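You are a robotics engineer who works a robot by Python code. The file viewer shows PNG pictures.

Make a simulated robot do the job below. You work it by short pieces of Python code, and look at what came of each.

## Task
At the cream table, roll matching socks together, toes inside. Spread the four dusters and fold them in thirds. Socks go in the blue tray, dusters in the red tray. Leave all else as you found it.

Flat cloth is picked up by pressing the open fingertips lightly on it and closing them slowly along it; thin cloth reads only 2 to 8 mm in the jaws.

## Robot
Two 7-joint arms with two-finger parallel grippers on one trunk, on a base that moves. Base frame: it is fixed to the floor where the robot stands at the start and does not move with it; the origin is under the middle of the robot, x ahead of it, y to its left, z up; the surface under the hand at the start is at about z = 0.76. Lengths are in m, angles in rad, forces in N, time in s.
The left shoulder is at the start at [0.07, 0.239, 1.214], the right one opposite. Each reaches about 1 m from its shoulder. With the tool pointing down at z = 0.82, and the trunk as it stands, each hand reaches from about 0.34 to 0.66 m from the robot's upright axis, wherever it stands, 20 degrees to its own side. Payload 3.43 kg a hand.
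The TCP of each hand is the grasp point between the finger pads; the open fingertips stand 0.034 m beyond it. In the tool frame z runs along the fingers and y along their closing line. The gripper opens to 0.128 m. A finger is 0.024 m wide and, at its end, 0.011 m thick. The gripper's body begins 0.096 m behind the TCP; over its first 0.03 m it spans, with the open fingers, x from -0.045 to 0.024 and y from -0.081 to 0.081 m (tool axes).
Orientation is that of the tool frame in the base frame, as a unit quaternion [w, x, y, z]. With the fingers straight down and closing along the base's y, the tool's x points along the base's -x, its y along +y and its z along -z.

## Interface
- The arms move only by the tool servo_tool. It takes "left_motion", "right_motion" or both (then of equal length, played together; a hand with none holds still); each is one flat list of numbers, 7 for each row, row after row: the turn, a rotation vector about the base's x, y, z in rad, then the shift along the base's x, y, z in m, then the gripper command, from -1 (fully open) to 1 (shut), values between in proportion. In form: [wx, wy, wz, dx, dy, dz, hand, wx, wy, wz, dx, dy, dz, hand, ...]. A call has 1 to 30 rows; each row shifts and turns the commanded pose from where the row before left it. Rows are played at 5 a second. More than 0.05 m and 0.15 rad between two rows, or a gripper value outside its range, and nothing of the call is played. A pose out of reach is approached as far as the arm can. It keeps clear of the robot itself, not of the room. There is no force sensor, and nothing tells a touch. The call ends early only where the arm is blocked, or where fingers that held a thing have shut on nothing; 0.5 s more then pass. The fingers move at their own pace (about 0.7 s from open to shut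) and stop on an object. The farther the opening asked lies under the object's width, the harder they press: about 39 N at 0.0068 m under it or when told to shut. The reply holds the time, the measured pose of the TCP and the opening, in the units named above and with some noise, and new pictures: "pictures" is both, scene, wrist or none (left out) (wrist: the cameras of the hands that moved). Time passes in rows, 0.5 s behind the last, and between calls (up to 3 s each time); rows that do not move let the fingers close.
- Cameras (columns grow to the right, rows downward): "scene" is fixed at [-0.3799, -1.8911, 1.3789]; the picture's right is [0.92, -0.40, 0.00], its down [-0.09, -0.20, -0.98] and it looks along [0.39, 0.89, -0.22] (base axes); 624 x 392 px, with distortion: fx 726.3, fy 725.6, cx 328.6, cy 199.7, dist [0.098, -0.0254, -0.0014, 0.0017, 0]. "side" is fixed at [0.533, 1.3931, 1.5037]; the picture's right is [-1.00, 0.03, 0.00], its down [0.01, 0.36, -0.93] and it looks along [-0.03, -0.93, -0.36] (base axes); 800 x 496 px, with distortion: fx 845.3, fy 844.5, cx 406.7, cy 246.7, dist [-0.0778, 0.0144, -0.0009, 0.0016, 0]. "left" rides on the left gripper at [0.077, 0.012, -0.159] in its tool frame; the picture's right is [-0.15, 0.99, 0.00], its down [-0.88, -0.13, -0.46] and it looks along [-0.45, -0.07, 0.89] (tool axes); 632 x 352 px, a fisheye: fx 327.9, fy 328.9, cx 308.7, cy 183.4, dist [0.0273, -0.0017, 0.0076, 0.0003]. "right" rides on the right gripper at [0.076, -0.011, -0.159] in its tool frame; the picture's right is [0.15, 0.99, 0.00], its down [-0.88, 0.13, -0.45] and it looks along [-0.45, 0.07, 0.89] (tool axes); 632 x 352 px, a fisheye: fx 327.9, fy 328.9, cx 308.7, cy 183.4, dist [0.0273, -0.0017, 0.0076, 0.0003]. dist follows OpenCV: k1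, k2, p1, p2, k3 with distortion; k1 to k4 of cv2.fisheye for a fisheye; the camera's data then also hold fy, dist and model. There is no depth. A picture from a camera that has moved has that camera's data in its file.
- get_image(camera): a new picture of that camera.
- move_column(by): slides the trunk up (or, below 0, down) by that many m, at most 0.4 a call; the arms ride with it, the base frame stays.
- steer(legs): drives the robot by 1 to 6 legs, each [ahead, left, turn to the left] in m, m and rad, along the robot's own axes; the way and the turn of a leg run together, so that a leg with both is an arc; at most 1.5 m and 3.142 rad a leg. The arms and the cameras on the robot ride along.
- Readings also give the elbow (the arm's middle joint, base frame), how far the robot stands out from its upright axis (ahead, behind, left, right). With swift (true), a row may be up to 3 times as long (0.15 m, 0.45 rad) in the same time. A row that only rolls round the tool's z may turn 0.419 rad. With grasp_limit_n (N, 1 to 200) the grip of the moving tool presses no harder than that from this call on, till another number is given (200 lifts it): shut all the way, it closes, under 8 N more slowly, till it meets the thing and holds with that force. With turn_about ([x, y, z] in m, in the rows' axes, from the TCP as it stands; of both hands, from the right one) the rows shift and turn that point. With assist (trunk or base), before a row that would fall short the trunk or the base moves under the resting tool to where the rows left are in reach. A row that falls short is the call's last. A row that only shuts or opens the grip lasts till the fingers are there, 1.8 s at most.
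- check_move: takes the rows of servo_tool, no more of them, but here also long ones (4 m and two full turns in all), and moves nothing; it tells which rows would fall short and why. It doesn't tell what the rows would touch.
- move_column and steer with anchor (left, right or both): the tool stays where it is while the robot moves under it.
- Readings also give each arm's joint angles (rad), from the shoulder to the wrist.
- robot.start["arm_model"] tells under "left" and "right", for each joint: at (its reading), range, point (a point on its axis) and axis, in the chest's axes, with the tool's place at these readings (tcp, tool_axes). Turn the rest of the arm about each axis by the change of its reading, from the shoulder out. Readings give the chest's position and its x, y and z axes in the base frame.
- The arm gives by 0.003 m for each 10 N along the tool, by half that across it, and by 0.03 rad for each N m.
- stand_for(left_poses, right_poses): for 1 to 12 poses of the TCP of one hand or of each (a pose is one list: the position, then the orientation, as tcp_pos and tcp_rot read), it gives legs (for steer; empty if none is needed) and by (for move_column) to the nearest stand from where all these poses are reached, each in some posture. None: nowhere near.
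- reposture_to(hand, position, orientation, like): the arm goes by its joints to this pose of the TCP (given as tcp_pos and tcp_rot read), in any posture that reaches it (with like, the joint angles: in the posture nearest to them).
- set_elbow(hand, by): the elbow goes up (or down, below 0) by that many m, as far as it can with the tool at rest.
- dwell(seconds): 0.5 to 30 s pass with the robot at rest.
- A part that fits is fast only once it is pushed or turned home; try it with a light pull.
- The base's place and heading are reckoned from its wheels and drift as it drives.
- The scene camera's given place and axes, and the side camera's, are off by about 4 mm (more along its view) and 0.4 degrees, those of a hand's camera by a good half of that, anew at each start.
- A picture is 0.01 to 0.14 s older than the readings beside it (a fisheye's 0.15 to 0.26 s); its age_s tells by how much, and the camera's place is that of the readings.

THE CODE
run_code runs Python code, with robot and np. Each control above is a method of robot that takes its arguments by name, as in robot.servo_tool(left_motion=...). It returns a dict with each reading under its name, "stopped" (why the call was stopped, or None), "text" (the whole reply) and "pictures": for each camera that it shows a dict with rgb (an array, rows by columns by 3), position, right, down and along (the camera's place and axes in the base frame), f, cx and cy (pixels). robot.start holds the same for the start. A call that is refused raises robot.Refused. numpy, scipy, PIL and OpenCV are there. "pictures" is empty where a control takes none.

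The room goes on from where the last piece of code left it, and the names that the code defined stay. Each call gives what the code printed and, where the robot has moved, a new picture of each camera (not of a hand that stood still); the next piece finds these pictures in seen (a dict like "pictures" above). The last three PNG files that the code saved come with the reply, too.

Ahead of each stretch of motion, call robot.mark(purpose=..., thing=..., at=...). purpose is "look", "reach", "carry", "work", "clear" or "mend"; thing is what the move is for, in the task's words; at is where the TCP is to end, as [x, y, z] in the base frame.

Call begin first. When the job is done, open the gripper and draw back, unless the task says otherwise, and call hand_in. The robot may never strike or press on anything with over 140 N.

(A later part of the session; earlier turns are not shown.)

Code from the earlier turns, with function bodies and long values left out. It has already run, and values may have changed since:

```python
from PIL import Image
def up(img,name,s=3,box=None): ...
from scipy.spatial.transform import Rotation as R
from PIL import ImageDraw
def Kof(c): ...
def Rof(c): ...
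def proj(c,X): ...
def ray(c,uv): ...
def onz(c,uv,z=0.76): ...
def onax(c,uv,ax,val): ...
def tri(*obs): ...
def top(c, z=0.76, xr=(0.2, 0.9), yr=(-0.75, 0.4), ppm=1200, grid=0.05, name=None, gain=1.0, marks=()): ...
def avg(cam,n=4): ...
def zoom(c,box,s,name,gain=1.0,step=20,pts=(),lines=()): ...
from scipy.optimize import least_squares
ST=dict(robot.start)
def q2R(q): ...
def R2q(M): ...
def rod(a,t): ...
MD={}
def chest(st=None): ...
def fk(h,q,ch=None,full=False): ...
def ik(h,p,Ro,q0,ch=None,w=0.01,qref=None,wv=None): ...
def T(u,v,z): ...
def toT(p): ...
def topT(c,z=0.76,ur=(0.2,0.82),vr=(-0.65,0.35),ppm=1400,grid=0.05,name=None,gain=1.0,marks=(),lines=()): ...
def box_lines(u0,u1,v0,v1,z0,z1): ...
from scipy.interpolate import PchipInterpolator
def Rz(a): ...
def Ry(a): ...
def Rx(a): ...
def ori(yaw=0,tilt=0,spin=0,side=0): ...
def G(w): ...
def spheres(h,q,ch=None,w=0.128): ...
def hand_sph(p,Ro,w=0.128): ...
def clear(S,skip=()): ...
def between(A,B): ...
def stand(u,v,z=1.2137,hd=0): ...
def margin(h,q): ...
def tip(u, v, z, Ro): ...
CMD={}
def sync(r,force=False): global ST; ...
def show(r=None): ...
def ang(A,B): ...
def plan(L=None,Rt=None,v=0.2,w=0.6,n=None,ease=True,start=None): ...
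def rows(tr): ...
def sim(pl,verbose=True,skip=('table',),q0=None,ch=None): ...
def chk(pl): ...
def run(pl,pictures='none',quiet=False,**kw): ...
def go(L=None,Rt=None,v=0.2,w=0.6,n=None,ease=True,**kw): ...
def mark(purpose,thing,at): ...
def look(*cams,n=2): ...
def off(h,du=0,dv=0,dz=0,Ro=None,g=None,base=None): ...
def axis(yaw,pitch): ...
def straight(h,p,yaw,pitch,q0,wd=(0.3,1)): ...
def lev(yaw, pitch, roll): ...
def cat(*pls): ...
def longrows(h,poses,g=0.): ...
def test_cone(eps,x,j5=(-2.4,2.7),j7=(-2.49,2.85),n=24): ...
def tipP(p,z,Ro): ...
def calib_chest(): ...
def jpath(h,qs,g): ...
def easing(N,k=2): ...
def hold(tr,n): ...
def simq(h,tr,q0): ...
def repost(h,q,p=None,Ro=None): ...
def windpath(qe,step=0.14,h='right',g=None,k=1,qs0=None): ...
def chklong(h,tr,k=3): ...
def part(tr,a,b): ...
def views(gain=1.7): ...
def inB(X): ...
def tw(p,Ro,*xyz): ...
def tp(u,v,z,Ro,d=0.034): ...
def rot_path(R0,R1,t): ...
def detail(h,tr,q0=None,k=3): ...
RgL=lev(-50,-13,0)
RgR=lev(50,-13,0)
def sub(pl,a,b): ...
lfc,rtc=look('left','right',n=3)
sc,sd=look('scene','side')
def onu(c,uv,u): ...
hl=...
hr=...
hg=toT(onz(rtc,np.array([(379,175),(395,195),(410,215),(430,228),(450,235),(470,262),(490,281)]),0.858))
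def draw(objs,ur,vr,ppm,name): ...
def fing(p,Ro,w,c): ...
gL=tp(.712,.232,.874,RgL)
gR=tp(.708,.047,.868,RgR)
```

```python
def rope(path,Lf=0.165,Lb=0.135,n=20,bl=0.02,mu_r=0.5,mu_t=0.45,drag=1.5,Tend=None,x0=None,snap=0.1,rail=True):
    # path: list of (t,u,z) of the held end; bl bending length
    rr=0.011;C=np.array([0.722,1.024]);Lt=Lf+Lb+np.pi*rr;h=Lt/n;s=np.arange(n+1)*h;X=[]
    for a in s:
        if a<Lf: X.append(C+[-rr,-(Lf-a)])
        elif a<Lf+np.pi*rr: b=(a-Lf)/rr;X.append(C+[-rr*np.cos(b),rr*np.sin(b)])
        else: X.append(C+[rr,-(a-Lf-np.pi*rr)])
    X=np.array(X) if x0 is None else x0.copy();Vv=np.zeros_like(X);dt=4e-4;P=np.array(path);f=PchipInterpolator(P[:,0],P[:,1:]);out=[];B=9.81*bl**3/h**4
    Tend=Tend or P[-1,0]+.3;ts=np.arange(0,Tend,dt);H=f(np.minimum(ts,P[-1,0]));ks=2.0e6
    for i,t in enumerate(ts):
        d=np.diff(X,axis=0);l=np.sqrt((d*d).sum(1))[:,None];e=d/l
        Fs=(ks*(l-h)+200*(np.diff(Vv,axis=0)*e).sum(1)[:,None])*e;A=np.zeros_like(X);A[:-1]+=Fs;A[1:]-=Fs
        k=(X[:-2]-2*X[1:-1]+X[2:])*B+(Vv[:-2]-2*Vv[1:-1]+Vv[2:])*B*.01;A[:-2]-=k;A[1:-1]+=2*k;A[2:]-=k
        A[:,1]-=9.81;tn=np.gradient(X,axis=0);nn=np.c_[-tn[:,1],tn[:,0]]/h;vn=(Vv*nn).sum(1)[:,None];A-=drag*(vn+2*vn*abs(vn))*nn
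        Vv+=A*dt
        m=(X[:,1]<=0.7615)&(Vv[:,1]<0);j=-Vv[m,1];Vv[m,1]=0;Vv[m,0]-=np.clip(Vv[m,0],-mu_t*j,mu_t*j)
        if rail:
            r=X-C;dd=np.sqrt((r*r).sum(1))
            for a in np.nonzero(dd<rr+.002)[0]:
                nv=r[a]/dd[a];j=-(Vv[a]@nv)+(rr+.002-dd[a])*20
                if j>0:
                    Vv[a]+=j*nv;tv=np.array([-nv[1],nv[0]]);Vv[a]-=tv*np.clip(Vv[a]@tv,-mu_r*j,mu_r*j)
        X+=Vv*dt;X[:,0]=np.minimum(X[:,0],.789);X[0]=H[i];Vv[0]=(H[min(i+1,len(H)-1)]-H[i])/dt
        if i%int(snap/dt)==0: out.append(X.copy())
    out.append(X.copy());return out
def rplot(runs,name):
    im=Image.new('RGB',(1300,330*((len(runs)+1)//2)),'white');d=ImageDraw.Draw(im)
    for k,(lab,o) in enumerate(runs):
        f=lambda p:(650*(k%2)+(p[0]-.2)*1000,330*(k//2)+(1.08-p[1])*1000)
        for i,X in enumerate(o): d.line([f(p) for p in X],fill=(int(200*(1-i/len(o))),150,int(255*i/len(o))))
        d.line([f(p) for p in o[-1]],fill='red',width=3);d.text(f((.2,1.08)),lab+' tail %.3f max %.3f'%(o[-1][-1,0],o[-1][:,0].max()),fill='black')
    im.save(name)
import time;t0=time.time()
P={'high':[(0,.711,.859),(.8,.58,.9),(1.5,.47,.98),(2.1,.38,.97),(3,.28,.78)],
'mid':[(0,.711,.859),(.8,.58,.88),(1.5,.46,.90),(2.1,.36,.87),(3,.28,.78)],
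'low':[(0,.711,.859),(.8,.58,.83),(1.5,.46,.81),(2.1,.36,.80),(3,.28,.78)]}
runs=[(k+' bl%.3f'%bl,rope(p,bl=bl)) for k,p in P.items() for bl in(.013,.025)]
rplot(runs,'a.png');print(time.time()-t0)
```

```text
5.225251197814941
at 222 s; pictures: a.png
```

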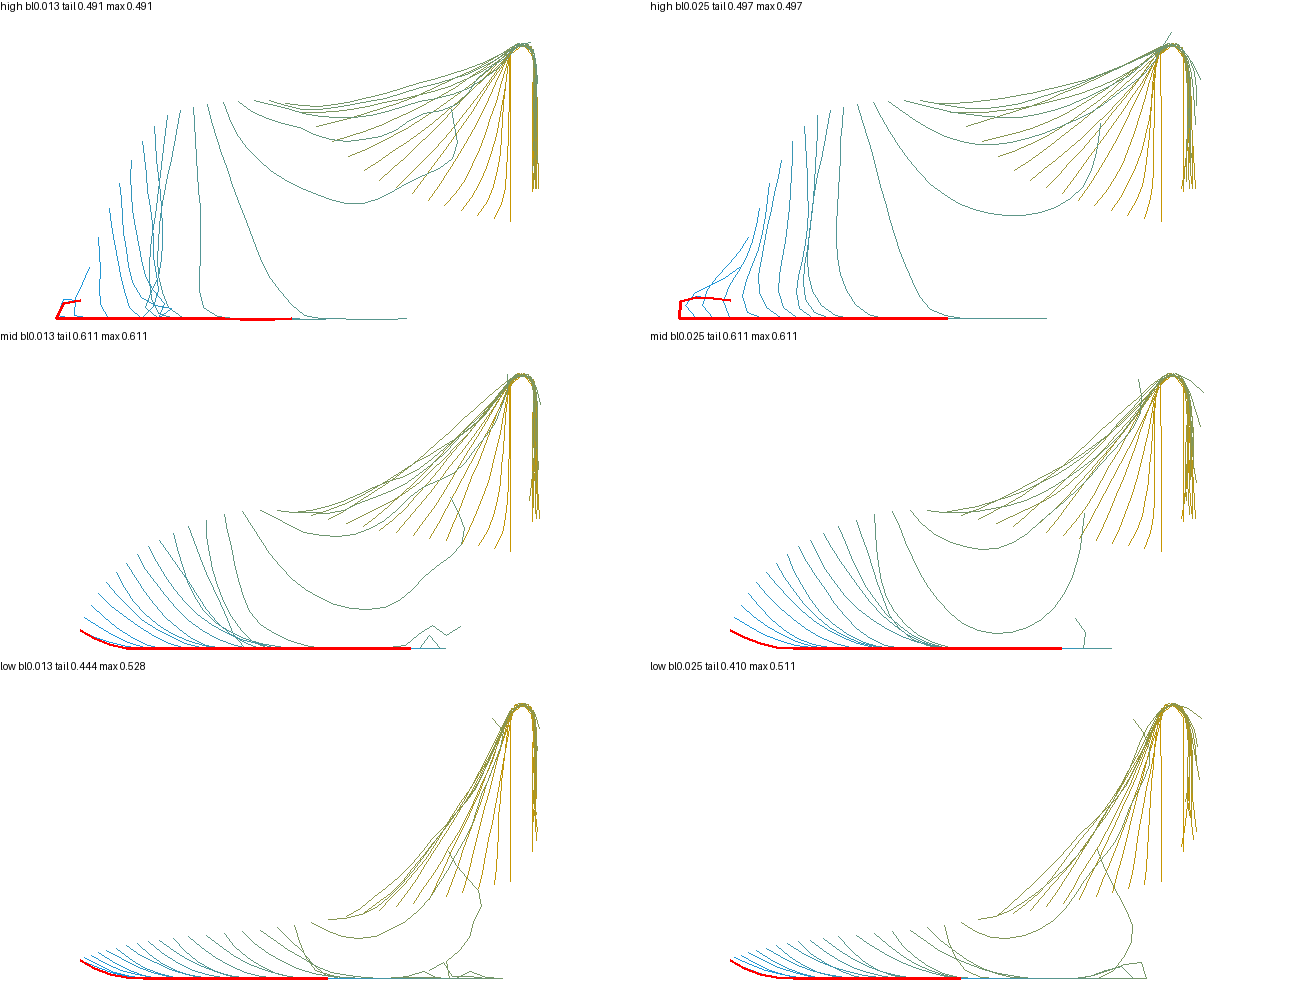

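```python
t0=time.time()
for zh in (.88,.90,.92,.94):
    row=[]
    for kw in (dict(bl=.01,drag=.3),dict(bl=.02,drag=.3),dict(bl=.02,drag=1.5,mu_r=.9,mu_t=.7),dict(bl=.035,drag=.5,mu_r=.3),dict(bl=.015,drag=4),dict(bl=.02,drag=.1,Lb=.16,mu_t=.8)):
        o=rope([(0,.711,.859),(.8,.59,.86+(zh-.86)*.55),(1.5,.48,zh),(1.9,.42,zh),(2.5,.34,.86),(3.1,.28,.78)],**kw)
        X=o[-1];Lt=np.linalg.norm(np.diff(X,axis=0),axis=1).sum();row.append('%.3f'%(Lt-(X[-1,0]-X[0,0])))
    print(zh,row)
print(time.time()-t0)
```

```text
0.88 ['0.105', '0.137', '0.186', '0.170', '0.005', '0.147']
0.9 ['0.104', '0.138', '0.187', '0.137', '0.004', '0.111']
0.92 ['0.116', '0.106', '0.188', '0.003', '0.005', '0.148']
0.94 ['0.135', '0.068', '0.024', '0.025', '0.020', '0.121']
22.98194432258606
at 222 s; pictures: none, as the robot has not moved
```

```python
am=robot.start['arm_model']
for h in ('left','right'):
    js=am[h]['joints'] if 'joints' in am[h] else am[h]
    print(h,[j['range'] for j in js] if isinstance(js,list) else js)
gL=tp(.714,.232,.877,RgL);gR=tp(.709,.047,.868,RgR)
def sg(s,yaw,pitch,roll): return lev(-s*yaw,pitch,s*roll)
for s in(1,-1): print(toT(sg(s,90,-45,-90).T).round(2),toT(sg(s,90,-45,90).T).round(2))
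print(toT(ori(0,0,180,-45).T).round(2))
```

```text
left {'at': [1.78826, 0.7018, -1.46573, 2.09928, -1.30638, 1.69471, -1.71967], 'range': [[-1.15192, 2.96706], [-0.40143, 2.56563], [-2.56563, 2.56563], [0.03491, 2.51327], [-2.86234, 2.86234], [-2.00713, 2.00713], [-3.00197, 3.00197]], 'point': [[0.0652, 0.1635, 0.0006], [0.0652, 0.2396, 0.0006], [0.161, 0.3226, 0.0221], [0.4041, 0.4914, 0.0803], [0.4507, 0.3915, 0.1026], [0.484, 0.1668, 0.1314], [0.4844, 0.1668, 0.0764]], 'axis': [[0.0, -1.0, 0.0002], [-0.2196, 0.0002, 0.9756], [-0.745, -0.6456, -0.1676], [0.2844, -0.0802, -0.9553], [-0.1454, 0.9814, -0.1257], [0.989, 0.1476, 0.0085], [-0.0087, 0.0008, 1.0]], 'slides': [False, False, False, False, False, False, False], 'tcp': [0.486, 0.1666, -0.1046], 'tool_axes': [[-1.0, 0.0008, -0.0087], [0.0008, 1.0, -0.0008], [0.0087, -0.0008, -1.0]]}
right {'at': [1.84708, 0.80198, -1.47655, 2.1403, -1.25542, 1.7099, -1.77395], 'range': [[-1.15192, 2.96706], [-0.40143, 2.56563], [-2.56563, 2.56563], [0.03491, 2.51327], [-2.86234, 2.86234], [-2.00713, 2.00713], [-3.00197, 3.00197]], 'point': [[0.0652, -0.1631, 0.0006], [0.0652, -0.2392, 0.0007], [0.1511, -0.3316, 0.0254], [0.373, -0.5246, 0.0925], [0.4243, -0.4276, 0.1178], [0.4694, -0.2055, 0.1496], [0.47, -0.2056, 0.0946]], 'axis': [[0.0, -1.0, 0.0002], [0.2765, -0.0002, -0.961], [0.6681, -0.7188, 0.1924], [-0.3402, -0.0652, 0.9381], [0.1971, 0.9705, 0.139], [-0.9796, 0.2005, -0.0107], [0.0105, -0.0019, -0.9999]], 'slides': [False, False, False, False, False, False, False], 'tcp': [0.4719, -0.2059, -0.0864], 'tool_axes': [[-0.9999, -0.0013, -0.0105], [-0.0013, 1.0, -0.0019], [0.0105, -0.0019, -0.9999]]}
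[[ 1.    0.   -0.  ]
 [ 0.   -0.71  0.71]
 [-0.   -0.71 -0.71]] [[-1.   -0.    0.  ]
 [-0.    0.71 -0.71]
 [-0.   -0.71 -0.71]]
[[ 1.    0.    0.  ]
 [ 0.   -0.71 -0.71]
 [ 0.    0.71 -0.71]] [[-1.    0.   -0.  ]
 [-0.    0.71  0.71]
 [ 0.    0.71 -0.71]]
[[ 1.    0.   -0.  ]
 [ 0.   -0.71  0.71]
 [-0.   -0.71 -0.71]]
at 222 s; pictures: none, as the robot has not moved
```

```python
def both(wp,vc,g=None):
    # wp: (u,half span,z,yaw,pitch,roll[,grip]) of the fingertips, mirrored about v=vc
    o=[[],[]]
    for w_ in wp:
        for k,s in enumerate((1,-1)):
            Ro=sg(s,*w_[3:6]);o[k].append((tp(w_[0],vc+s*w_[1],w_[2],Ro),Ro,w_[6] if len(w_)>6 else g))
    return o
p0=plan([(gL,RgL,None)],[(gR,RgR,None)],v=.12)
S0={'left':[gL,RgL,1.],'right':[gR,RgR,1.]}
wpA=[(.60,.097,.90,55,-15,-25),(.50,.10,.945,60,-25,-60),(.43,.102,.94,65,-33,-80),(.35,.102,.87,75,-42,-90),(.28,.102,.785,80,-45,-90)]
wpB=wpA[:3]+[(.36,.102,1.03,70,-35,-130),(.30,.102,1.11,75,-40,-180),(.33,.102,1.02,75,-40,-225),(.45,.102,.9,70,-42,-260),(.60,.102,.785,65,-42,-270)]
for wp in(wpA,wpB):
    pl=cat(p0,plan(*both(wp,.13),v=.2,w=.7,start=S0))
    sim(pl)
    for h in pl: detail(h,pl[h],k=5)
```

```text
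rows 23 worst {'left': (0.038, 'finger', 'postL', 6), 'right': (0.018, 'elbow', 'yellow', 17)} between (0.176, 'finger', 'finger', 6) {'left': array([ 1.67,  1.29, -2.54,  2.22, -1.22,  0.22,  0.45]), 'right': array([ 0.32,  0.54, -0.91,  2.32, -2.33,  1.22,  1.37])}
0 [ 0.83  1.08 -1.16  1.46 -0.25  0.49 -1.76] el [0.16 0.59 1.07] (0.126, 'fore', 'green') (0.11, 'body', 'green')
5 [ 0.93  0.85 -1.23  1.26 -0.31  0.47 -1.73] el [0.23 0.53 1.04] (0.102, 'fore', 'green') (0.056, 'cam', 'brk')
10 [ 0.99  1.1  -1.42  1.67 -0.18  0.33 -1.33] el [0.17 0.6  1.1 ] (0.137, 'fore', 'green') (0.073, 'cam', 'shelf')
15 [ 1.75  1.26 -2.23  2.03 -0.29  0.24 -0.45] el [0.13 0.63 1.22] (0.182, 'fore', 'shelf') (0.11, 'cam', 'shelf')
20 [ 1.89  1.31 -2.54  2.22 -1.05  0.32  0.49] el [0.11 0.64 1.23] (0.203, 'fore', 'green') (0.112, 'body', 'green')
23 [ 1.67  1.29 -2.54  2.22 -1.22  0.22  0.45] el [0.12 0.64 1.2 ] (0.138, 'fore', 'green') (0.045, 'body', 'green')
0 [ 0.75  0.59 -1.04  1.7  -2.28  0.29  0.05] el [ 0.23 -0.46  0.95] (0.043, 'elbow', 'yellow') (0.04, 'cam', 'shelf')
5 [ 0.92  0.42 -1.25  1.37 -2.13  0.13 -0.02] el [ 0.3  -0.4   0.98] (0.061, 'elbow', 'yellow') (0.049, 'cam', 'shelf')
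10 [ 0.68  0.51 -0.93  1.79 -2.25  0.49  0.42] el [ 0.23 -0.43  0.93] (0.02, 'elbow', 'yellow') (0.035, 'cam', 'shelf')
15 [ 0.59  0.49 -0.74  2.16 -2.27  1.03  1.15] el [ 0.21 -0.43  0.91] (0.019, 'elbow', 'yellow') (0.072, 'cam', 'shelf')
20 [ 0.47  0.5  -0.81  2.33 -2.23  1.31  1.48] el [ 0.16 -0.43  0.88] (0.043, 'elbow', 'yellow') (0.132, 'body', 'table')
23 [ 0.32  0.54 -0.91  2.32 -2.33  1.22  1.37] el [ 0.11 -0.45  0.86] (0.073, 'fore', 'yellow') (0.065, 'body', 'table')
  ik short right 23 0.004 0.01 [ 0.69  0.3  -0.51  2.48 -2.05  1.68  2.55]
  ik short right 24 0.011 0.026 [ 0.76  0.28 -0.51  2.48 -1.99  1.72  2.75]
  ik short right 25 0.016 0.039 [ 0.84  0.28 -0.52  2.48 -1.92  1.75  2.97]
  ik short right 26 0.025 0.063 [ 0.75  0.08 -0.33  2.48 -1.92  1.98  2.97]
  ik short right 27 0.043 0.136 [ 0.68  0.05 -0.27  2.48 -1.94  1.98  2.97]
  ik short right 28 0.059 0.202 [ 0.6   0.   -0.22  2.48 -1.97  1.98  2.97]
  ik short right 29 0.072 0.247 [ 0.52 -0.05 -0.18  2.48 -2.04  1.98  2.97]
  ik short right 30 0.08 0.273 [ 0.42 -0.12 -0.15  2.48 -2.13  1.98  2.97]
  ik short right 31 0.084 0.285 [ 0.33 -0.19 -0.13  2.48 -2.24  1.98  2.97]
  ik short right 32 0.086 0.286 [ 0.24 -0.27 -0.12  2.48 -2.36  1.98  2.97]
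  ik short left 33 0.008 0.048 [ 2.48  1.52 -2.54  2.33 -0.97  0.78  2.97]
  ik short right 33 0.084 0.283 [ 0.15 -0.36 -0.1   2.48 -2.5   1.98  2.97]
  ik short left 34 0.012 0.072 [ 2.37  1.48 -2.54  2.29 -0.91  0.71  2.97]
  ik short right 34 0.081 0.292 [ 0.1  -0.37 -0.06  2.48 -2.52  1.98  2.97]
  ik short left 35 0.015 0.091 [ 2.26  1.42 -2.54  2.23 -0.83  0.62  2.97]
  ik short right 35 0.081 0.302 [ 0.09 -0.37  0.    2.43 -2.53  1.98  2.97]
  ik short left 36 0.015 0.094 [ 2.16  1.35 -2.54  2.17 -0.73  0.52  2.97]
  ik short right 36 0.083 0.316 [ 0.13 -0.37  0.08  2.33 -2.54  1.98  2.97]
  ik short left 37 0.014 0.085 [ 2.07  1.26 -2.54  2.11 -0.61  0.43  2.97]
  ik short right 37 0.087 0.336 [ 0.19 -0.37  0.16  2.2  -2.55  1.98  2.97]
  ik short left 38 0.011 0.069 [ 2.    1.17 -2.54  2.03 -0.47  0.36  2.97]
  ik short right 38 0.093 0.359 [ 0.27 -0.37  0.24  2.05 -2.58  1.98  2.97]
  ik short left 39 0.008 0.048 [ 1.94  1.09 -2.54  1.96 -0.34  0.32  2.97]
  ik short right 39 0.099 0.372 [ 0.35 -0.37  0.33  1.89 -2.61  1.98  2.97]
  ik short right 40 0.095 0.349 [ 0.44 -0.37  0.4   1.74 -2.66  1.98  2.97]
  ik short right 41 0.09 0.331 [ 0.51 -0.37  0.47  1.58 -2.7   1.93  2.97]
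  ik short right 42 0.085 0.31 [ 0.59 -0.37  0.54  1.41 -2.75  1.84  2.97]
  ik short right 43 0.079 0.278 [ 0.69 -0.37  0.65  1.2  -2.83  1.73  2.97]
  ik short right 44 0.072 0.273 [ 0.7  -0.37  0.68  1.13 -2.83  1.66  2.97]
rows 44 worst {'left': (0.037, 'body', 'green', 44), 'right': (-0.006, 'body', 'table', 44)} between (0.176, 'finger', 'finger', 6) {'left': array([ 1.55,  0.82, -2.29,  1.44, -0.09,  0.4 ,  2.97]), 'right': array([ 0.7 , -0.37,  0.68,  1.13, -2.83,  1.66,  2.97])}
0 [ 0.83  1.08 -1.16  1.46 -0.25  0.49 -1.76] el [0.16 0.59 1.07] (0.126, 'fore', 'green') (0.11, 'body', 'green')
5 [ 0.93  0.85 -1.23  1.26 -0.31  0.47 -1.73] el [0.23 0.53 1.04] (0.102, 'fore', 'green') (0.056, 'cam', 'brk')
10 [ 1.01  1.11 -1.44  1.69 -0.18  0.32 -1.3 ] el [0.17 0.6  1.1 ] (0.141, 'fore', 'green') (0.073, 'cam', 'shelf')
15 [ 1.85  1.27 -2.34  2.06 -0.32  0.23 -0.36] el [0.13 0.63 1.23] (0.19, 'fore', 'shelf') (0.119, 'cam', 'shelf')
20 [ 2.23  1.42 -2.54  2.27 -0.98  0.44  1.04] el [0.06 0.65 1.24] (0.243, 'fore', 'shelf') (0.176, 'body', 'shelf')
25 [ 2.51  1.58 -2.41  2.4  -1.06  0.83  2.07] el [0.01 0.66 1.21] (0.308, 'fore', 'shelf') (0.222, 'body', 'shelf')
30 [ 2.55  1.59 -2.34  2.42 -0.99  0.95  2.82] el [0.01 0.66 1.22] (0.327, 'fore', 'shelf') (0.236, 'body', 'shelf')
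35 [ 2.26  1.42 -2.54  2.23 -0.83  0.62  2.97] el [0.06 0.65 1.24] (0.24, 'fore', 'shelf') (0.179, 'body', 'shelf')
40 [ 1.9   1.02 -2.54  1.89 -0.26  0.29  2.97] el [0.22 0.59 1.27] (0.133, 'fore', 'shelf') (0.081, 'body', 'shelf')
44 [ 1.55  0.82 -2.29  1.44 -0.09  0.4   2.97] el [0.29 0.53 1.19] (0.098, 'fore', 'shelf') (0.037, 'body', 'green')
0 [ 0.75  0.59 -1.04  1.7  -2.28  0.29  0.05] el [ 0.23 -0.46  0.95] (0.043, 'elbow', 'yellow') (0.04, 'cam', 'shelf')
5 [ 0.92  0.42 -1.25  1.37 -2.13  0.13 -0.02] el [ 0.3  -0.4   0.98] (0.061, 'elbow', 'yellow') (0.049, 'cam', 'shelf')
10 [ 0.67  0.51 -0.92  1.81 -2.26  0.52  0.45] el [ 0.22 -0.43  0.92] (0.02, 'elbow', 'yellow') (0.035, 'cam', 'shelf')
15 [ 0.58  0.49 -0.73  2.19 -2.27  1.08  1.23] el [ 0.2  -0.43  0.9 ] (0.02, 'elbow', 'yellow') (0.083, 'cam', 'shelf')
20 [ 0.58  0.39 -0.6   2.42 -2.17  1.48  2.01] el [ 0.22 -0.39  0.89] (0.005, 'elbow', 'yellow') (0.155, 'cam', 'shelf')
25 [ 0.84  0.28 -0.52  2.48 -1.92  1.75  2.97] el [ 0.3  -0.35  0.96] (0.052, 'elbow', 'yellow') (0.191, 'body', 'bR')
30 [ 0.42 -0.12 -0.15  2.48 -2.13  1.98  2.97] el [ 0.18 -0.19  0.84] (0.023, 'elbow', 'table') (0.174, 'body', 'shelf')
35 [ 0.09 -0.37  0.    2.43 -2.53  1.98  2.97] el [ 0.04 -0.09  0.82] (0.107, 'fore', 'table') (0.18, 'cam', 'table')
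40 [ 0.44 -0.37  0.4   1.74 -2.66  1.98  2.97] el [ 0.17 -0.1   0.86] (0.043, 'elbow', 'table') (0.07, 'body', 'table')
44 [ 0.7  -0.37  0.68  1.13 -2.83  1.66  2.97] el [ 0.25 -0.11  0.92] (0.076, 'fore', 'table') (-0.006, 'body', 'table')
at 222 s; pictures: none, as the robot has not moved
```

```python
def ropeB(paths,par,n=20,Tend=None,dt=4e-4):
    # paths: list of paths, par: array (K,6): bl,drag,mu_r,mu_t,Lb,damp
    K=len(par);M=len(paths);rr=.011;C=np.array([.722,1.024]);Lf=.165
    pr=np.tile(par,(M,1));bl,drag,mur,mut,Lb,dmp=[pr[:,i][:,None] for i in range(6)]
    Lt=Lf+Lb+np.pi*rr;h=Lt/n;s=np.arange(n+1)[None]*h;b=np.clip((s-Lf)/rr,0,np.pi)
    x=C[0]-rr*np.cos(b);z=C[1]+rr*np.sin(b)-np.maximum(Lf-s,0)-np.maximum(s-Lf-np.pi*rr,0)
    X=x+1j*z;Vv=np.zeros_like(X);Cc=C[0]+1j*C[1];B=9.81*bl**3/h**4
    Tend=Tend or max(p[-1][0] for p in paths)+.4;ts=np.arange(0,Tend+dt,dt);H=[]
    for p in paths:
        P=np.array(p);y=PchipInterpolator(P[:,0],P[:,1:])(np.minimum(ts,P[-1,0]));H.append(y[:,0]+1j*y[:,1])
    H=np.repeat(np.array(H),K,0)
    for i in range(len(ts)-1):
        d=np.diff(X,axis=1);l=abs(d);e=d/l;Fs=(2e6*(l-h)+200*(np.diff(Vv,axis=1)*e.conj()).real)*e
        A=np.full_like(X,-9.81j);A[:,:-1]+=Fs;A[:,1:]-=Fs
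        k=(np.diff(X,2,axis=1)+dmp*np.diff(Vv,2,axis=1))*B;A[:,:-2]-=k;A[:,1:-1]+=2*k;A[:,2:]-=k
        nn=1j*np.gradient(X,axis=1)/h;vn=(Vv*nn.conj()).real;A-=drag*(.3*vn+2*vn*abs(vn))*nn
        Vv+=A*dt
        j=np.where(X.imag<=.7615,np.maximum(-Vv.imag,0),0);Vv+=1j*j-np.clip(Vv.real,-mut*j,mut*j)
        r=X-Cc;dd=abs(r);nv=r/dd;vl=Vv*nv.conj();j=np.where(dd<rr+.002,np.maximum(-vl.real+(rr+.002-dd)*20,0),0)
        Vv+=nv*(j-1j*np.clip(vl.imag,-mur*j,mur*j))
        X+=Vv*dt;X=np.minimum(X.real,.789)+1j*X.imag;X[:,0]=H[:,i+1];Vv[:,0]=(H[:,i+1]-H[:,i])/dt
    return X.reshape(M,K,-1),Lt.reshape(M,K)
rg=np.random.default_rng(1);K=24
par=np.c_[rg.uniform(.012,.03,K),np.exp(rg.uniform(np.log(.3),np.log(3),K)),rg.uniform(.3,.8,K),rg.uniform(.3,.7,K),rg.uniform(.125,.145,K),rg.uniform(.005,.03,K)]
par=par[np.argsort(par[:,1])]
paths=[];labs=[]
for zh in (.91,.94,.97):
    for sp in (1,.5):
        for dn in(0,.04):
            paths.append([(t*sp,u,z) for t,u,z in[(0,.711,.859),(.7,.59,.86+(zh-.86)*.6+dn*.5),(1.3,.49,zh+dn*.5),(1.7,.42,zh-dn*.5),(2.3,.34,.86),(2.9,.27,.78)]]);labs.append((zh,sp,dn))
t0=time.time();X,Lt=ropeB(paths,par);print(time.time()-t0)
for m,lb in enumerate(labs):
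    sl=Lt[m]-(X[m,:,-1].real-X[m,:,0].real);fold=(np.diff(X[m].real,axis=1)[:,8:]<0).any(1)
    print(lb,' '.join(('F' if f else ' ')+'%2d'%(s*100) for s,f in zip(sl,fold)))
```

```text
4.195775747299194
(0.91, 1, 0) F 7   1 F13 F13 F10   1 F 6   2 F10 F10   0 F 3 F10   0   0   0   0   0   1   0   0   0   0   0
(0.91, 1, 0.04) F14 F10 F13 F13 F 3 F10 F13   0 F13 F14   0 F 3 F 7 F10 F 7 F 6   0   0   0 F 7   0   0   0   0
(0.91, 0.5, 0) F 8 F14 F10 F11 F14   4 F10 F11 F11 F10   4 F10 F 7   0 F 7   2   0   0   1   0   0   1   0   0
(0.91, 0.5, 0.04) F14 F14 F17 F14 F12 F12 F10   1 F13 F17 F10 F13 F10 F10 F14 F 8   0   0   0   0   0   0   0   0
(0.94, 1, 0) F 8 F 8 F12 F13 F10   7   2   8 F14   0   6 F 9   1   0   0   4   2   2   4   2   2   4   0   0
(0.94, 1, 0.04) F14   2 F 7 F 7   1   3   0   4   0 F10   2   0 F 3   0 F 7   0   0   0 F 7   0   0   0   0   0
(0.94, 0.5, 0) F11 F16 F12 F16 F15   5 F10   4 F12 F10   5   1 F11   0   0   2   1   1   3 F10   0   1   0 F 7
(0.94, 0.5, 0.04) F17 F13 F17 F18 F10 F13 F10 F17 F13 F14   3 F 8 F17 F13 F10 F 7   0   0 F11 F10   0   1   0   0
(0.97, 1, 0)   5 F13 F 8 F15 F14  10   5  10 F10   5 F13   7   6   6   3   7   5   7   6   6   5   7   4   3
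(0.97, 1, 0.04) F12   7 F12 F 8   6   8   1   7   3   0   7 F 5   1   1   0   4   1   2   4   2   2   3   0   0
(0.97, 0.5, 0) F15 F12 F16 F16 F15   4 F 7 F11 F18 F13   5   1 F15 F10 F 7   3   0   2 F 5   1   0   1   0   0
(0.97, 0.5, 0.04) F16 F15 F14 F15 F15 F18 F10   6 F 8 F14   4 F 7 F14 F10 F10   3   1 F 7 F 7 F10 F 7   1   0   0
at 222 s; pictures: none, as the robot has not moved
```

```python
def elbow_q(h,dz,q=None):
    q=np.array(ST[h+'_joint angles'] if q is None else q);p,Ro,pt,ax=fk(h,q,None,True);z0=pt[3][2];m=MD[h]
    for zt in np.linspace(z0,z0+dz,8)[1:]:
        qq=q.copy()
        def f(x):
            a,b,pt,_=fk(h,x,None,True);return np.r_[(a-p)*10,R.from_matrix(b@Ro.T).as_rotvec()*3,(pt[3][2]-zt)*3,.003*(x-qq)]
        q=least_squares(f,q,bounds=(m['rg'][:,0]+.02,m['rg'][:,1]-.02)).x
    return q
wpA=[(.60,.099,.925,55,-15,-35),(.495,.102,.962,58,-25,-65),(.425,.102,.928,62,-35,-82),(.35,.102,.865,68,-43,-90),(.28,.102,.785,72,-48,-90)]
pl=cat(p0,plan(*both(wpA,.1395),v=.16,w=.7,start=S0))
for dz in(.12,.18):
    q=elbow_q('right',dz);print(q.round(2))
    sim(pl,q0={'right':q});Q=detail('right',pl['right'],q,k=4)
Q=detail('left',pl['left'],k=4)
```

```text
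[ 1.    0.66 -1.4   1.69 -2.84  0.16  0.83]
rows 24 worst {'left': (0.034, 'finger', 'green', 24), 'right': (0.013, 'cam', 'shelf', 10)} between (0.176, 'finger', 'finger', 6) {'left': array([ 1.63,  1.35, -2.48,  2.3 , -1.94,  0.24,  1.23]), 'right': array([ 0.6 ,  0.59, -1.29,  2.37, -2.57,  1.15,  1.85])}
0 [ 1.    0.66 -1.4   1.69 -2.84  0.16  0.83] el [ 0.27 -0.49  1.03] (0.083, 'fore', 'shelf') (0.032, 'cam', 'shelf')
4 [ 0.99  0.49 -1.38  1.45 -2.82  0.09  0.77] el [ 0.3  -0.42  1.  ] (0.084, 'fore', 'shelf') (0.044, 'cam', 'shelf')
8 [ 1.01  0.49 -1.39  1.52 -2.7   0.15  0.87] el [ 0.3  -0.42  1.01] (0.071, 'fore', 'shelf') (0.029, 'cam', 'shelf')
12 [ 0.91  0.61 -1.21  1.92 -2.52  0.48  1.21] el [ 0.27 -0.47  1.  ] (0.078, 'elbow', 'yellow') (0.024, 'cam', 'shelf')
16 [ 0.85  0.62 -1.09  2.24 -2.4   0.93  1.69] el [ 0.25 -0.47  0.99] (0.068, 'elbow', 'yellow') (0.097, 'cam', 'shelf')
20 [ 0.74  0.6  -1.16  2.36 -2.41  1.14  1.89] el [ 0.23 -0.46  0.95] (0.041, 'elbow', 'yellow') (0.142, 'body', 'table')
24 [ 0.6   0.59 -1.29  2.37 -2.57  1.15  1.85] el [ 0.19 -0.46  0.91] (0.038, 'elbow', 'yellow') (0.073, 'body', 'table')
[ 1.06  0.67 -1.47  1.68 -2.84  0.14  0.87]
rows 24 worst {'left': (0.034, 'finger', 'green', 24), 'right': (0.013, 'cam', 'shelf', 10)} between (0.176, 'finger', 'finger', 6) {'left': array([ 1.63,  1.35, -2.48,  2.3 , -1.94,  0.24,  1.23]), 'right': array([ 0.6 ,  0.59, -1.29,  2.37, -2.57,  1.15,  1.85])}
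0 [ 1.06  0.67 -1.47  1.68 -2.84  0.14  0.87] el [ 0.28 -0.49  1.04] (0.074, 'fore', 'shelf') (0.024, 'cam', 'shelf')
4 [ 0.99  0.49 -1.38  1.45 -2.82  0.09  0.77] el [ 0.3  -0.42  1.  ] (0.084, 'fore', 'shelf') (0.044, 'cam', 'shelf')
8 [ 1.01  0.49 -1.39  1.52 -2.7   0.15  0.87] el [ 0.3  -0.42  1.01] (0.071, 'fore', 'shelf') (0.029, 'cam', 'shelf')
12 [ 0.91  0.61 -1.21  1.92 -2.52  0.48  1.21] el [ 0.27 -0.47  1.  ] (0.078, 'elbow', 'yellow') (0.024, 'cam', 'shelf')
16 [ 0.85  0.62 -1.09  2.24 -2.4   0.93  1.69] el [ 0.25 -0.47  0.99] (0.068, 'elbow', 'yellow') (0.097, 'cam', 'shelf')
20 [ 0.74  0.6  -1.16  2.36 -2.41  1.14  1.89] el [ 0.23 -0.46  0.95] (0.041, 'elbow', 'yellow') (0.142, 'body', 'table')
24 [ 0.6   0.59 -1.29  2.37 -2.57  1.15  1.85] el [ 0.19 -0.46  0.91] (0.038, 'elbow', 'yellow') (0.073, 'body', 'table')
0 [ 0.83  1.08 -1.16  1.46 -0.25  0.49 -1.76] el [0.16 0.59 1.07] (0.126, 'fore', 'green') (0.11, 'body', 'green')
4 [ 0.91  0.9  -1.22  1.3  -0.3   0.47 -1.73] el [0.21 0.55 1.05] (0.106, 'fore', 'green') (0.067, 'cam', 'brk')
8 [ 0.97  0.94 -1.32  1.4  -0.25  0.41 -1.53] el [0.21 0.56 1.06] (0.121, 'fore', 'green') (0.055, 'cam', 'brk')
12 [ 1.2   1.19 -1.62  1.79 -0.16  0.3  -0.99] el [0.16 0.62 1.14] (0.149, 'fore', 'shelf') (0.085, 'cam', 'shelf')
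16 [ 2.02  1.28 -2.51  2.11 -0.36  0.19 -0.21] el [0.12 0.64 1.25] (0.205, 'fore', 'shelf') (0.136, 'cam', 'shelf')
20 [ 1.92  1.35 -2.54  2.26 -1.37  0.28  0.88] el [0.09 0.65 1.23] (0.213, 'fore', 'green') (0.122, 'body', 'green')
24 [ 1.63  1.35 -2.48  2.3  -1.94  0.24  1.23] el [0.09 0.65 1.19] (0.148, 'fore', 'green') (0.053, 'body', 'green')
at 222 s; pictures: none, as the robot has not moved
```

```python
wpA=[(.60,.099,.915,56,-18,-40),(.495,.102,.958,64,-27,-70),(.425,.102,.928,70,-36,-85),(.35,.102,.865,76,-44,-90),(.28,.102,.785,82,-48,-90)]
wpF=[(.28,.15,.82,85,-52,-80,.3),(.285,.125,.81,90,-55,-10),(.285,.115,.77,90,-55,0),(.32,.115,.84,90,-55,0),(.39,.115,.87,90,-55,0),(.46,.115,.84,90,-55,0),(.49,.115,.775,90,-55,0),(.53,.125,.81,90,-45,0),(.595,.115,.77,90,-42,0),(.56,.115,.83,90,-42,0),(.49,.115,.87,90,-42,0),(.42,.115,.84,90,-48,0),(.39,.115,.775,90,-55,0)]
pl=cat(p0,plan(*both(wpA+wpF,.1395),v=.16,w=.7,start=S0))
for q in(None,elbow_q('right',.06)):
    sim(pl,q0=None if q is None else {'right':q});Q=detail('right',pl['right'],q,k=5)
Q=detail('left',pl['left'],k=5)
```

```text
rows 59 worst {'left': (0.017, 'finger', 'green', 49), 'right': (-0.015, 'wrist', 'shelf', 52)} between (0.176, 'finger', 'finger', 6) {'left': array([ 1.54,  1.12, -2.17,  1.91, -1.14,  0.6 , -1.18]), 'right': array([ 0.86,  0.54, -1.27,  1.96, -1.97,  1.11, -0.33])}
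0 [ 0.75  0.59 -1.04  1.7  -2.28  0.29  0.05] el [ 0.23 -0.46  0.95] (0.043, 'elbow', 'yellow') (0.04, 'cam', 'shelf')
5 [ 0.92  0.42 -1.25  1.37 -2.13  0.13 -0.02] el [ 0.3  -0.4   0.98] (0.061, 'elbow', 'yellow') (0.049, 'cam', 'shelf')
10 [ 0.76  0.46 -0.98  1.66 -2.2   0.48  0.42] el [ 0.26 -0.42  0.94] (0.023, 'elbow', 'yellow') (0.016, 'cam', 'shelf')
15 [ 0.68  0.5  -0.78  2.1  -2.17  1.    1.2 ] el [ 0.23 -0.43  0.93] (0.021, 'elbow', 'yellow') (0.05, 'cam', 'shelf')
20 [ 0.57  0.5  -0.89  2.3  -2.21  1.29  1.54] el [ 0.2  -0.43  0.9 ] (0.023, 'elbow', 'yellow') (0.145, 'body', 'table')
25 [ 0.55  0.64 -1.01  2.39 -2.18  1.31  1.3 ] el [ 0.17 -0.48  0.92] (0.052, 'elbow', 'yellow') (0.114, 'body', 'table')
30 [ 0.7   0.65 -1.16  2.35 -2.12  1.24  0.67] el [ 0.21 -0.48  0.95] (0.049, 'elbow', 'yellow') (0.119, 'body', 'table')
35 [ 0.8   0.61 -1.33  2.28 -2.16  1.17  0.04] el [ 0.24 -0.47  0.96] (0.05, 'elbow', 'yellow') (0.116, 'body', 'table')
40 [ 1.01  0.57 -1.25  2.13 -1.89  1.2  -0.15] el [ 0.3  -0.45  1.02] (0.103, 'elbow', 'yellow') (0.125, 'body', 'shelf')
45 [ 0.97  0.47 -1.26  1.65 -1.79  1.08 -0.57] el [ 0.3  -0.41  1.  ] (0.05, 'fore', 'shelf') (0.042, 'wrist', 'shelf')
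50 [ 0.95  0.36 -1.09  1.2  -1.48  1.06 -1.07] el [ 0.31 -0.37  0.99] (0.047, 'fore', 'shelf') (0.039, 'wrist', 'shelf')
55 [ 0.94  0.57 -1.14  1.85 -1.69  1.05 -0.52] el [ 0.28 -0.45  1.  ] (0.056, 'fore', 'shelf') (0.048, 'wrist', 'shelf')
59 [ 0.86  0.54 -1.27  1.96 -1.97  1.11 -0.33] el [ 0.27 -0.44  0.97] (0.054, 'elbow', 'yellow') (0.101, 'body', 'table')
rows 59 worst {'left': (0.017, 'finger', 'green', 49), 'right': (-0.015, 'wrist', 'shelf', 52)} between (0.176, 'finger', 'finger', 6) {'left': array([ 1.54,  1.12, -2.17,  1.91, -1.14,  0.6 , -1.18]), 'right': array([ 1.21,  0.57, -1.74,  1.96, -1.9 ,  0.76, -0.16])}
0 [ 0.94  0.65 -1.33  1.69 -2.84  0.18  0.78] el [ 0.26 -0.48  1.01] (0.083, 'fore', 'yellow') (0.039, 'cam', 'shelf')
5 [ 1.01  0.44 -1.4   1.37 -2.81  0.07  0.77] el [ 0.31 -0.4   1.01] (0.084, 'fore', 'shelf') (0.049, 'cam', 'shelf')
10 [ 1.01  0.55 -1.37  1.66 -2.55  0.26  1.02] el [ 0.3  -0.45  1.02] (0.067, 'fore', 'shelf') (0.016, 'cam', 'shelf')
15 [ 1.    0.67 -1.23  2.1  -2.24  0.68  1.51] el [ 0.27 -0.49  1.03] (0.112, 'elbow', 'yellow') (0.05, 'cam', 'shelf')
20 [ 0.91  0.65 -1.32  2.3  -2.24  0.98  1.8 ] el [ 0.26 -0.48  1.  ] (0.083, 'elbow', 'yellow') (0.145, 'body', 'table')
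25 [ 0.93  0.74 -1.47  2.39 -2.22  1.    1.54] el [ 0.24 -0.51  1.01] (0.098, 'elbow', 'yellow') (0.114, 'body', 'table')
30 [ 1.09  0.71 -1.64  2.35 -2.17  0.92  0.91] el [ 0.28 -0.5   1.05] (0.133, 'elbow', 'yellow') (0.119, 'body', 'table')
35 [ 1.21  0.61 -1.82  2.28 -2.23  0.84  0.32] el [ 0.31 -0.47  1.08] (0.153, 'fore', 'yellow') (0.116, 'body', 'table')
40 [ 1.43  0.59 -1.78  2.13 -1.82  0.78 -0.01] el [ 0.34 -0.46  1.16] (0.138, 'fore', 'shelf') (0.125, 'body', 'shelf')
45 [ 1.29  0.48 -1.76  1.65 -1.55  0.72 -0.52] el [ 0.35 -0.42  1.1 ] (0.05, 'fore', 'shelf') (0.042, 'wrist', 'shelf')
50 [ 1.13  0.41 -1.47  1.2  -1.16  0.85 -1.14] el [ 0.34 -0.39  1.05] (0.037, 'fore', 'shelf') (0.039, 'wrist', 'shelf')
55 [ 1.28  0.62 -1.63  1.85 -1.5   0.69 -0.51] el [ 0.32 -0.47  1.11] (0.056, 'fore', 'shelf') (0.048, 'wrist', 'shelf')
59 [ 1.21  0.57 -1.74  1.96 -1.9   0.76 -0.16] el [ 0.32 -0.45  1.08] (0.134, 'fore', 'shelf') (0.101, 'body', 'table')
0 [ 0.83  1.08 -1.16  1.46 -0.25  0.49 -1.76] el [0.16 0.59 1.07] (0.126, 'fore', 'green') (0.11, 'body', 'green')
5 [ 0.93  0.85 -1.23  1.26 -0.31  0.47 -1.73] el [0.23 0.53 1.04] (0.102, 'fore', 'green') (0.056, 'cam', 'brk')
10 [ 1.08  1.04 -1.48  1.54 -0.2   0.38 -1.25] el [0.2  0.58 1.1 ] (0.125, 'fore', 'shelf') (0.067, 'cam', 'shelf')
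15 [ 1.72  1.26 -2.14  1.95 -0.36  0.37 -0.29] el [0.14 0.63 1.22] (0.173, 'fore', 'shelf') (0.107, 'cam', 'shelf')
20 [ 1.94  1.3  -2.54  2.19 -1.03  0.38  0.49] el [0.11 0.64 1.24] (0.217, 'fore', 'green') (0.125, 'body', 'green')
25 [ 1.84  1.44 -2.48  2.22 -1.27  0.58  0.31] el [0.06 0.65 1.21] (0.192, 'fore', 'green') (0.094, 'body', 'green')
30 [ 1.8   1.4  -2.43  2.21 -1.28  0.61 -0.33] el [0.08 0.65 1.21] (0.196, 'fore', 'green') (0.099, 'body', 'green')
35 [ 1.71  1.29 -2.41  2.21 -1.41  0.54 -0.88] el [0.12 0.64 1.21] (0.177, 'fore', 'green') (0.096, 'body', 'green')
40 [ 1.82  1.21 -2.26  2.08 -1.14  0.72 -1.05] el [0.16 0.62 1.24] (0.161, 'fore', 'shelf') (0.13, 'body', 'shelf')
45 [ 1.52  0.95 -2.11  1.6  -0.89  0.72 -1.39] el [0.25 0.56 1.18] (0.089, 'fore', 'shelf') (0.081, 'wrist', 'shelf')
50 [ 1.31  0.77 -1.84  1.04 -0.54  1.05 -1.78] el [0.29 0.51 1.12] (0.115, 'fore', 'brk') (0.059, 'cam', 'brk')
55 [ 1.54  1.12 -1.98  1.73 -0.77  0.82 -1.45] el [0.19 0.6  1.19] (0.12, 'fore', 'shelf') (0.088, 'cam', 'shelf')
59 [ 1.54  1.12 -2.17  1.91 -1.14  0.6  -1.18] el [0.19 0.6  1.19] (0.158, 'fore', 'shelf') (0.081, 'body', 'green')
at 222 s; pictures: none, as the robot has not moved
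```

```python
mark('reach','pink duster',gL)
r=run(p0,grasp_limit_n=200)
lfc,rtc=look('left','right')
zoom(lfc,(180,20,460,260),4,'a.png',1.5,20);zoom(rtc,(180,20,460,260),4,'b.png',1.5,20)
```

```text
t 224.2 stopped None chest [-0.091 -0.006  1.214]
left [0.6903 0.256  0.8861] err [-2.4 -1.4  1.5] rot 0.2 w 0.045 q [ 0.95  0.86 -1.25  1.28 -0.29  0.45 -1.74] el [0.23 0.53 1.04] (0.044, 'finger', 'postL')
right [0.6872 0.0212 0.8758] err [-0.5 -0.4  0.2] rot 0.2 w 0.0442 q [ 0.91  0.41 -1.22  1.37 -2.12  0.15 -0.05] el [ 0.3  -0.39  0.98] (0.048, 'cam', 'shelf')
at 224 s; pictures: scene, right, left, side, a.png, b.png
```

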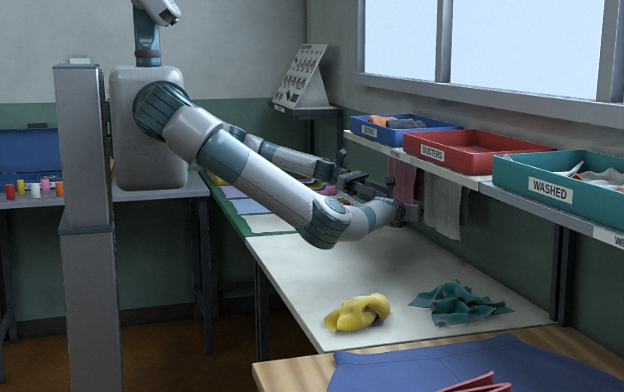

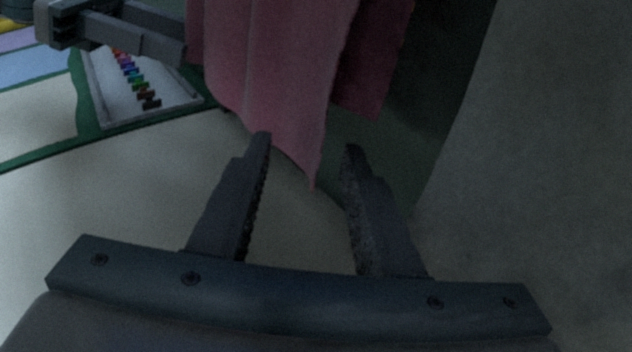

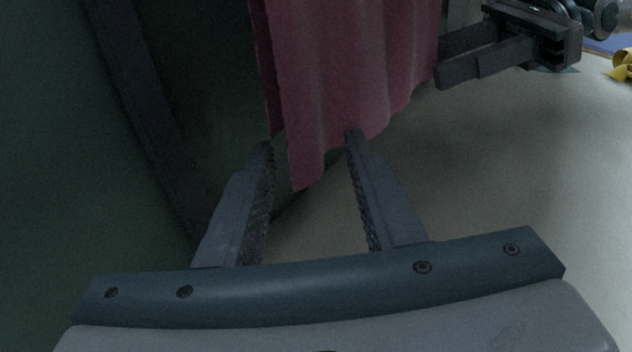

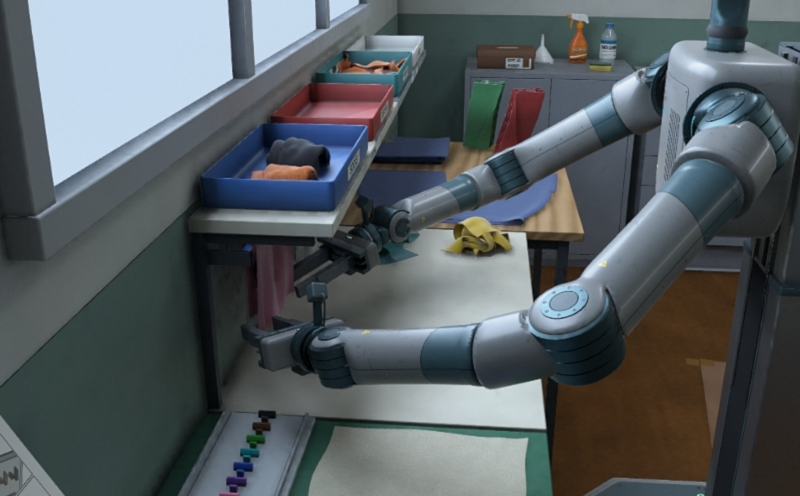

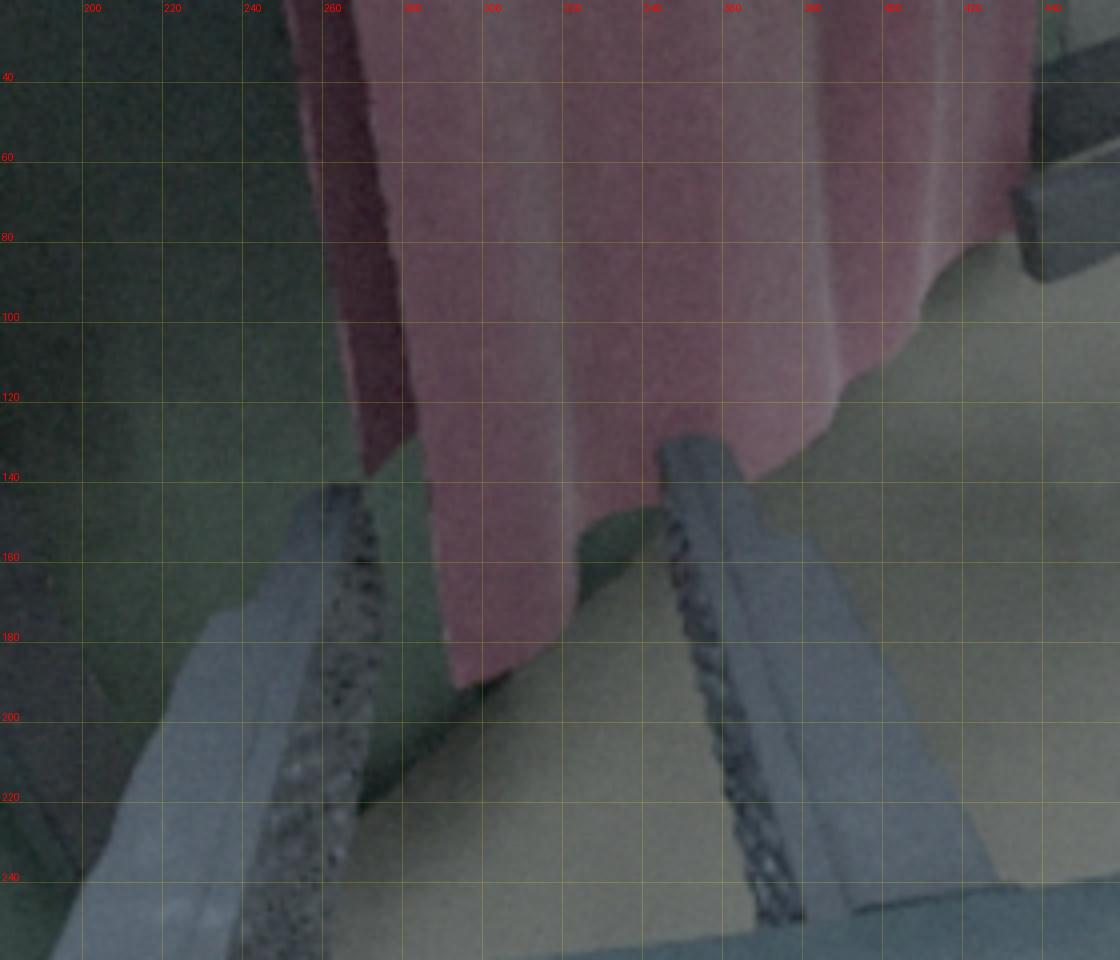

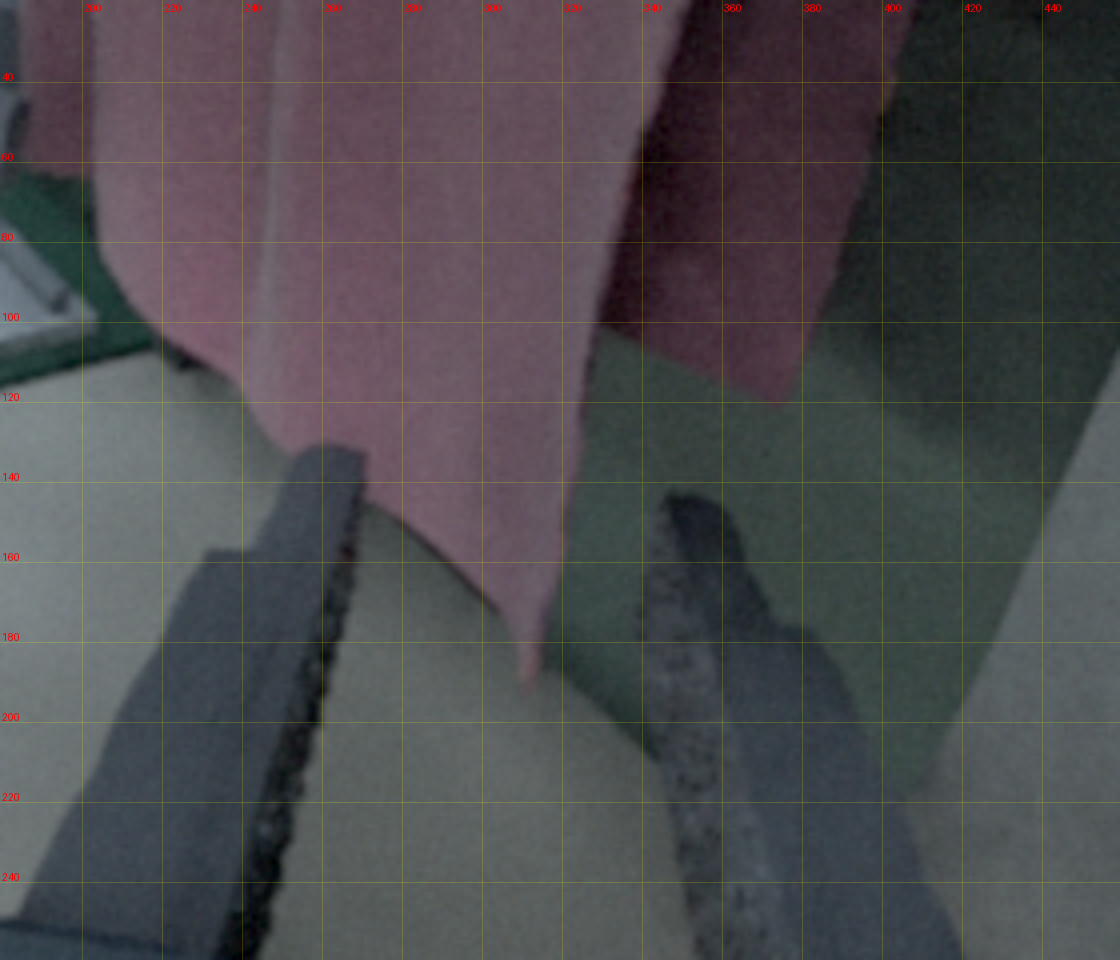

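```python
def intool(h,X): return (q2R(ST[h+'_tcp_rot']).T@(X-np.array(ST[h+'_tcp_pos']))).round(4)
a=tri((lfc,(292.5,191)),(rtc,(186,62)));b=tri((rtc,(311.5,192)),(lfc,(436,77)))
print(toT(a[0]),a[1],intool('left',a[0]));print(toT(b[0]),b[1],intool('right',b[0]))
if intool('left',a[0])[2]<.022 and intool('right',b[0])[2]<.022:
    go([off('left',g=1)],[off('right',g=1)],n=1,ease=False)
    lfc,rtc=look('left','right')
    zoom(lfc,(180,20,460,260),3,'a.png',1.5,20);zoom(rtc,(180,20,460,260),3,'b.png',1.5,20)
```

```text
[0.70661147 0.2535404  0.8613    ] [0.0039, 0.0039] [-0.0214 -0.011   0.0176]
[0.69936574 0.02678171 0.8543    ] [0.0002, 0.0002] [-0.0182  0.0057  0.0167]
t 225.0 stopped None chest [-0.091 -0.006  1.214]
left [0.6901 0.2564 0.8854] err [-2.6 -1.   0.8] rot 0.3 w 0.0018 q [ 0.95  0.86 -1.25  1.27 -0.29  0.45 -1.74] el [0.23 0.53 1.04] (0.05, 'cam', 'brk')
right [0.6874 0.0211 0.8759] err [-0.3 -0.5  0.3] rot 0.2 w 0.0018 q [ 0.92  0.41 -1.23  1.37 -2.12  0.15 -0.05] el [ 0.3  -0.39  0.98] (0.047, 'cam', 'shelf')
at 226 s; pictures: scene, right, left, side, a.png, b.png
```

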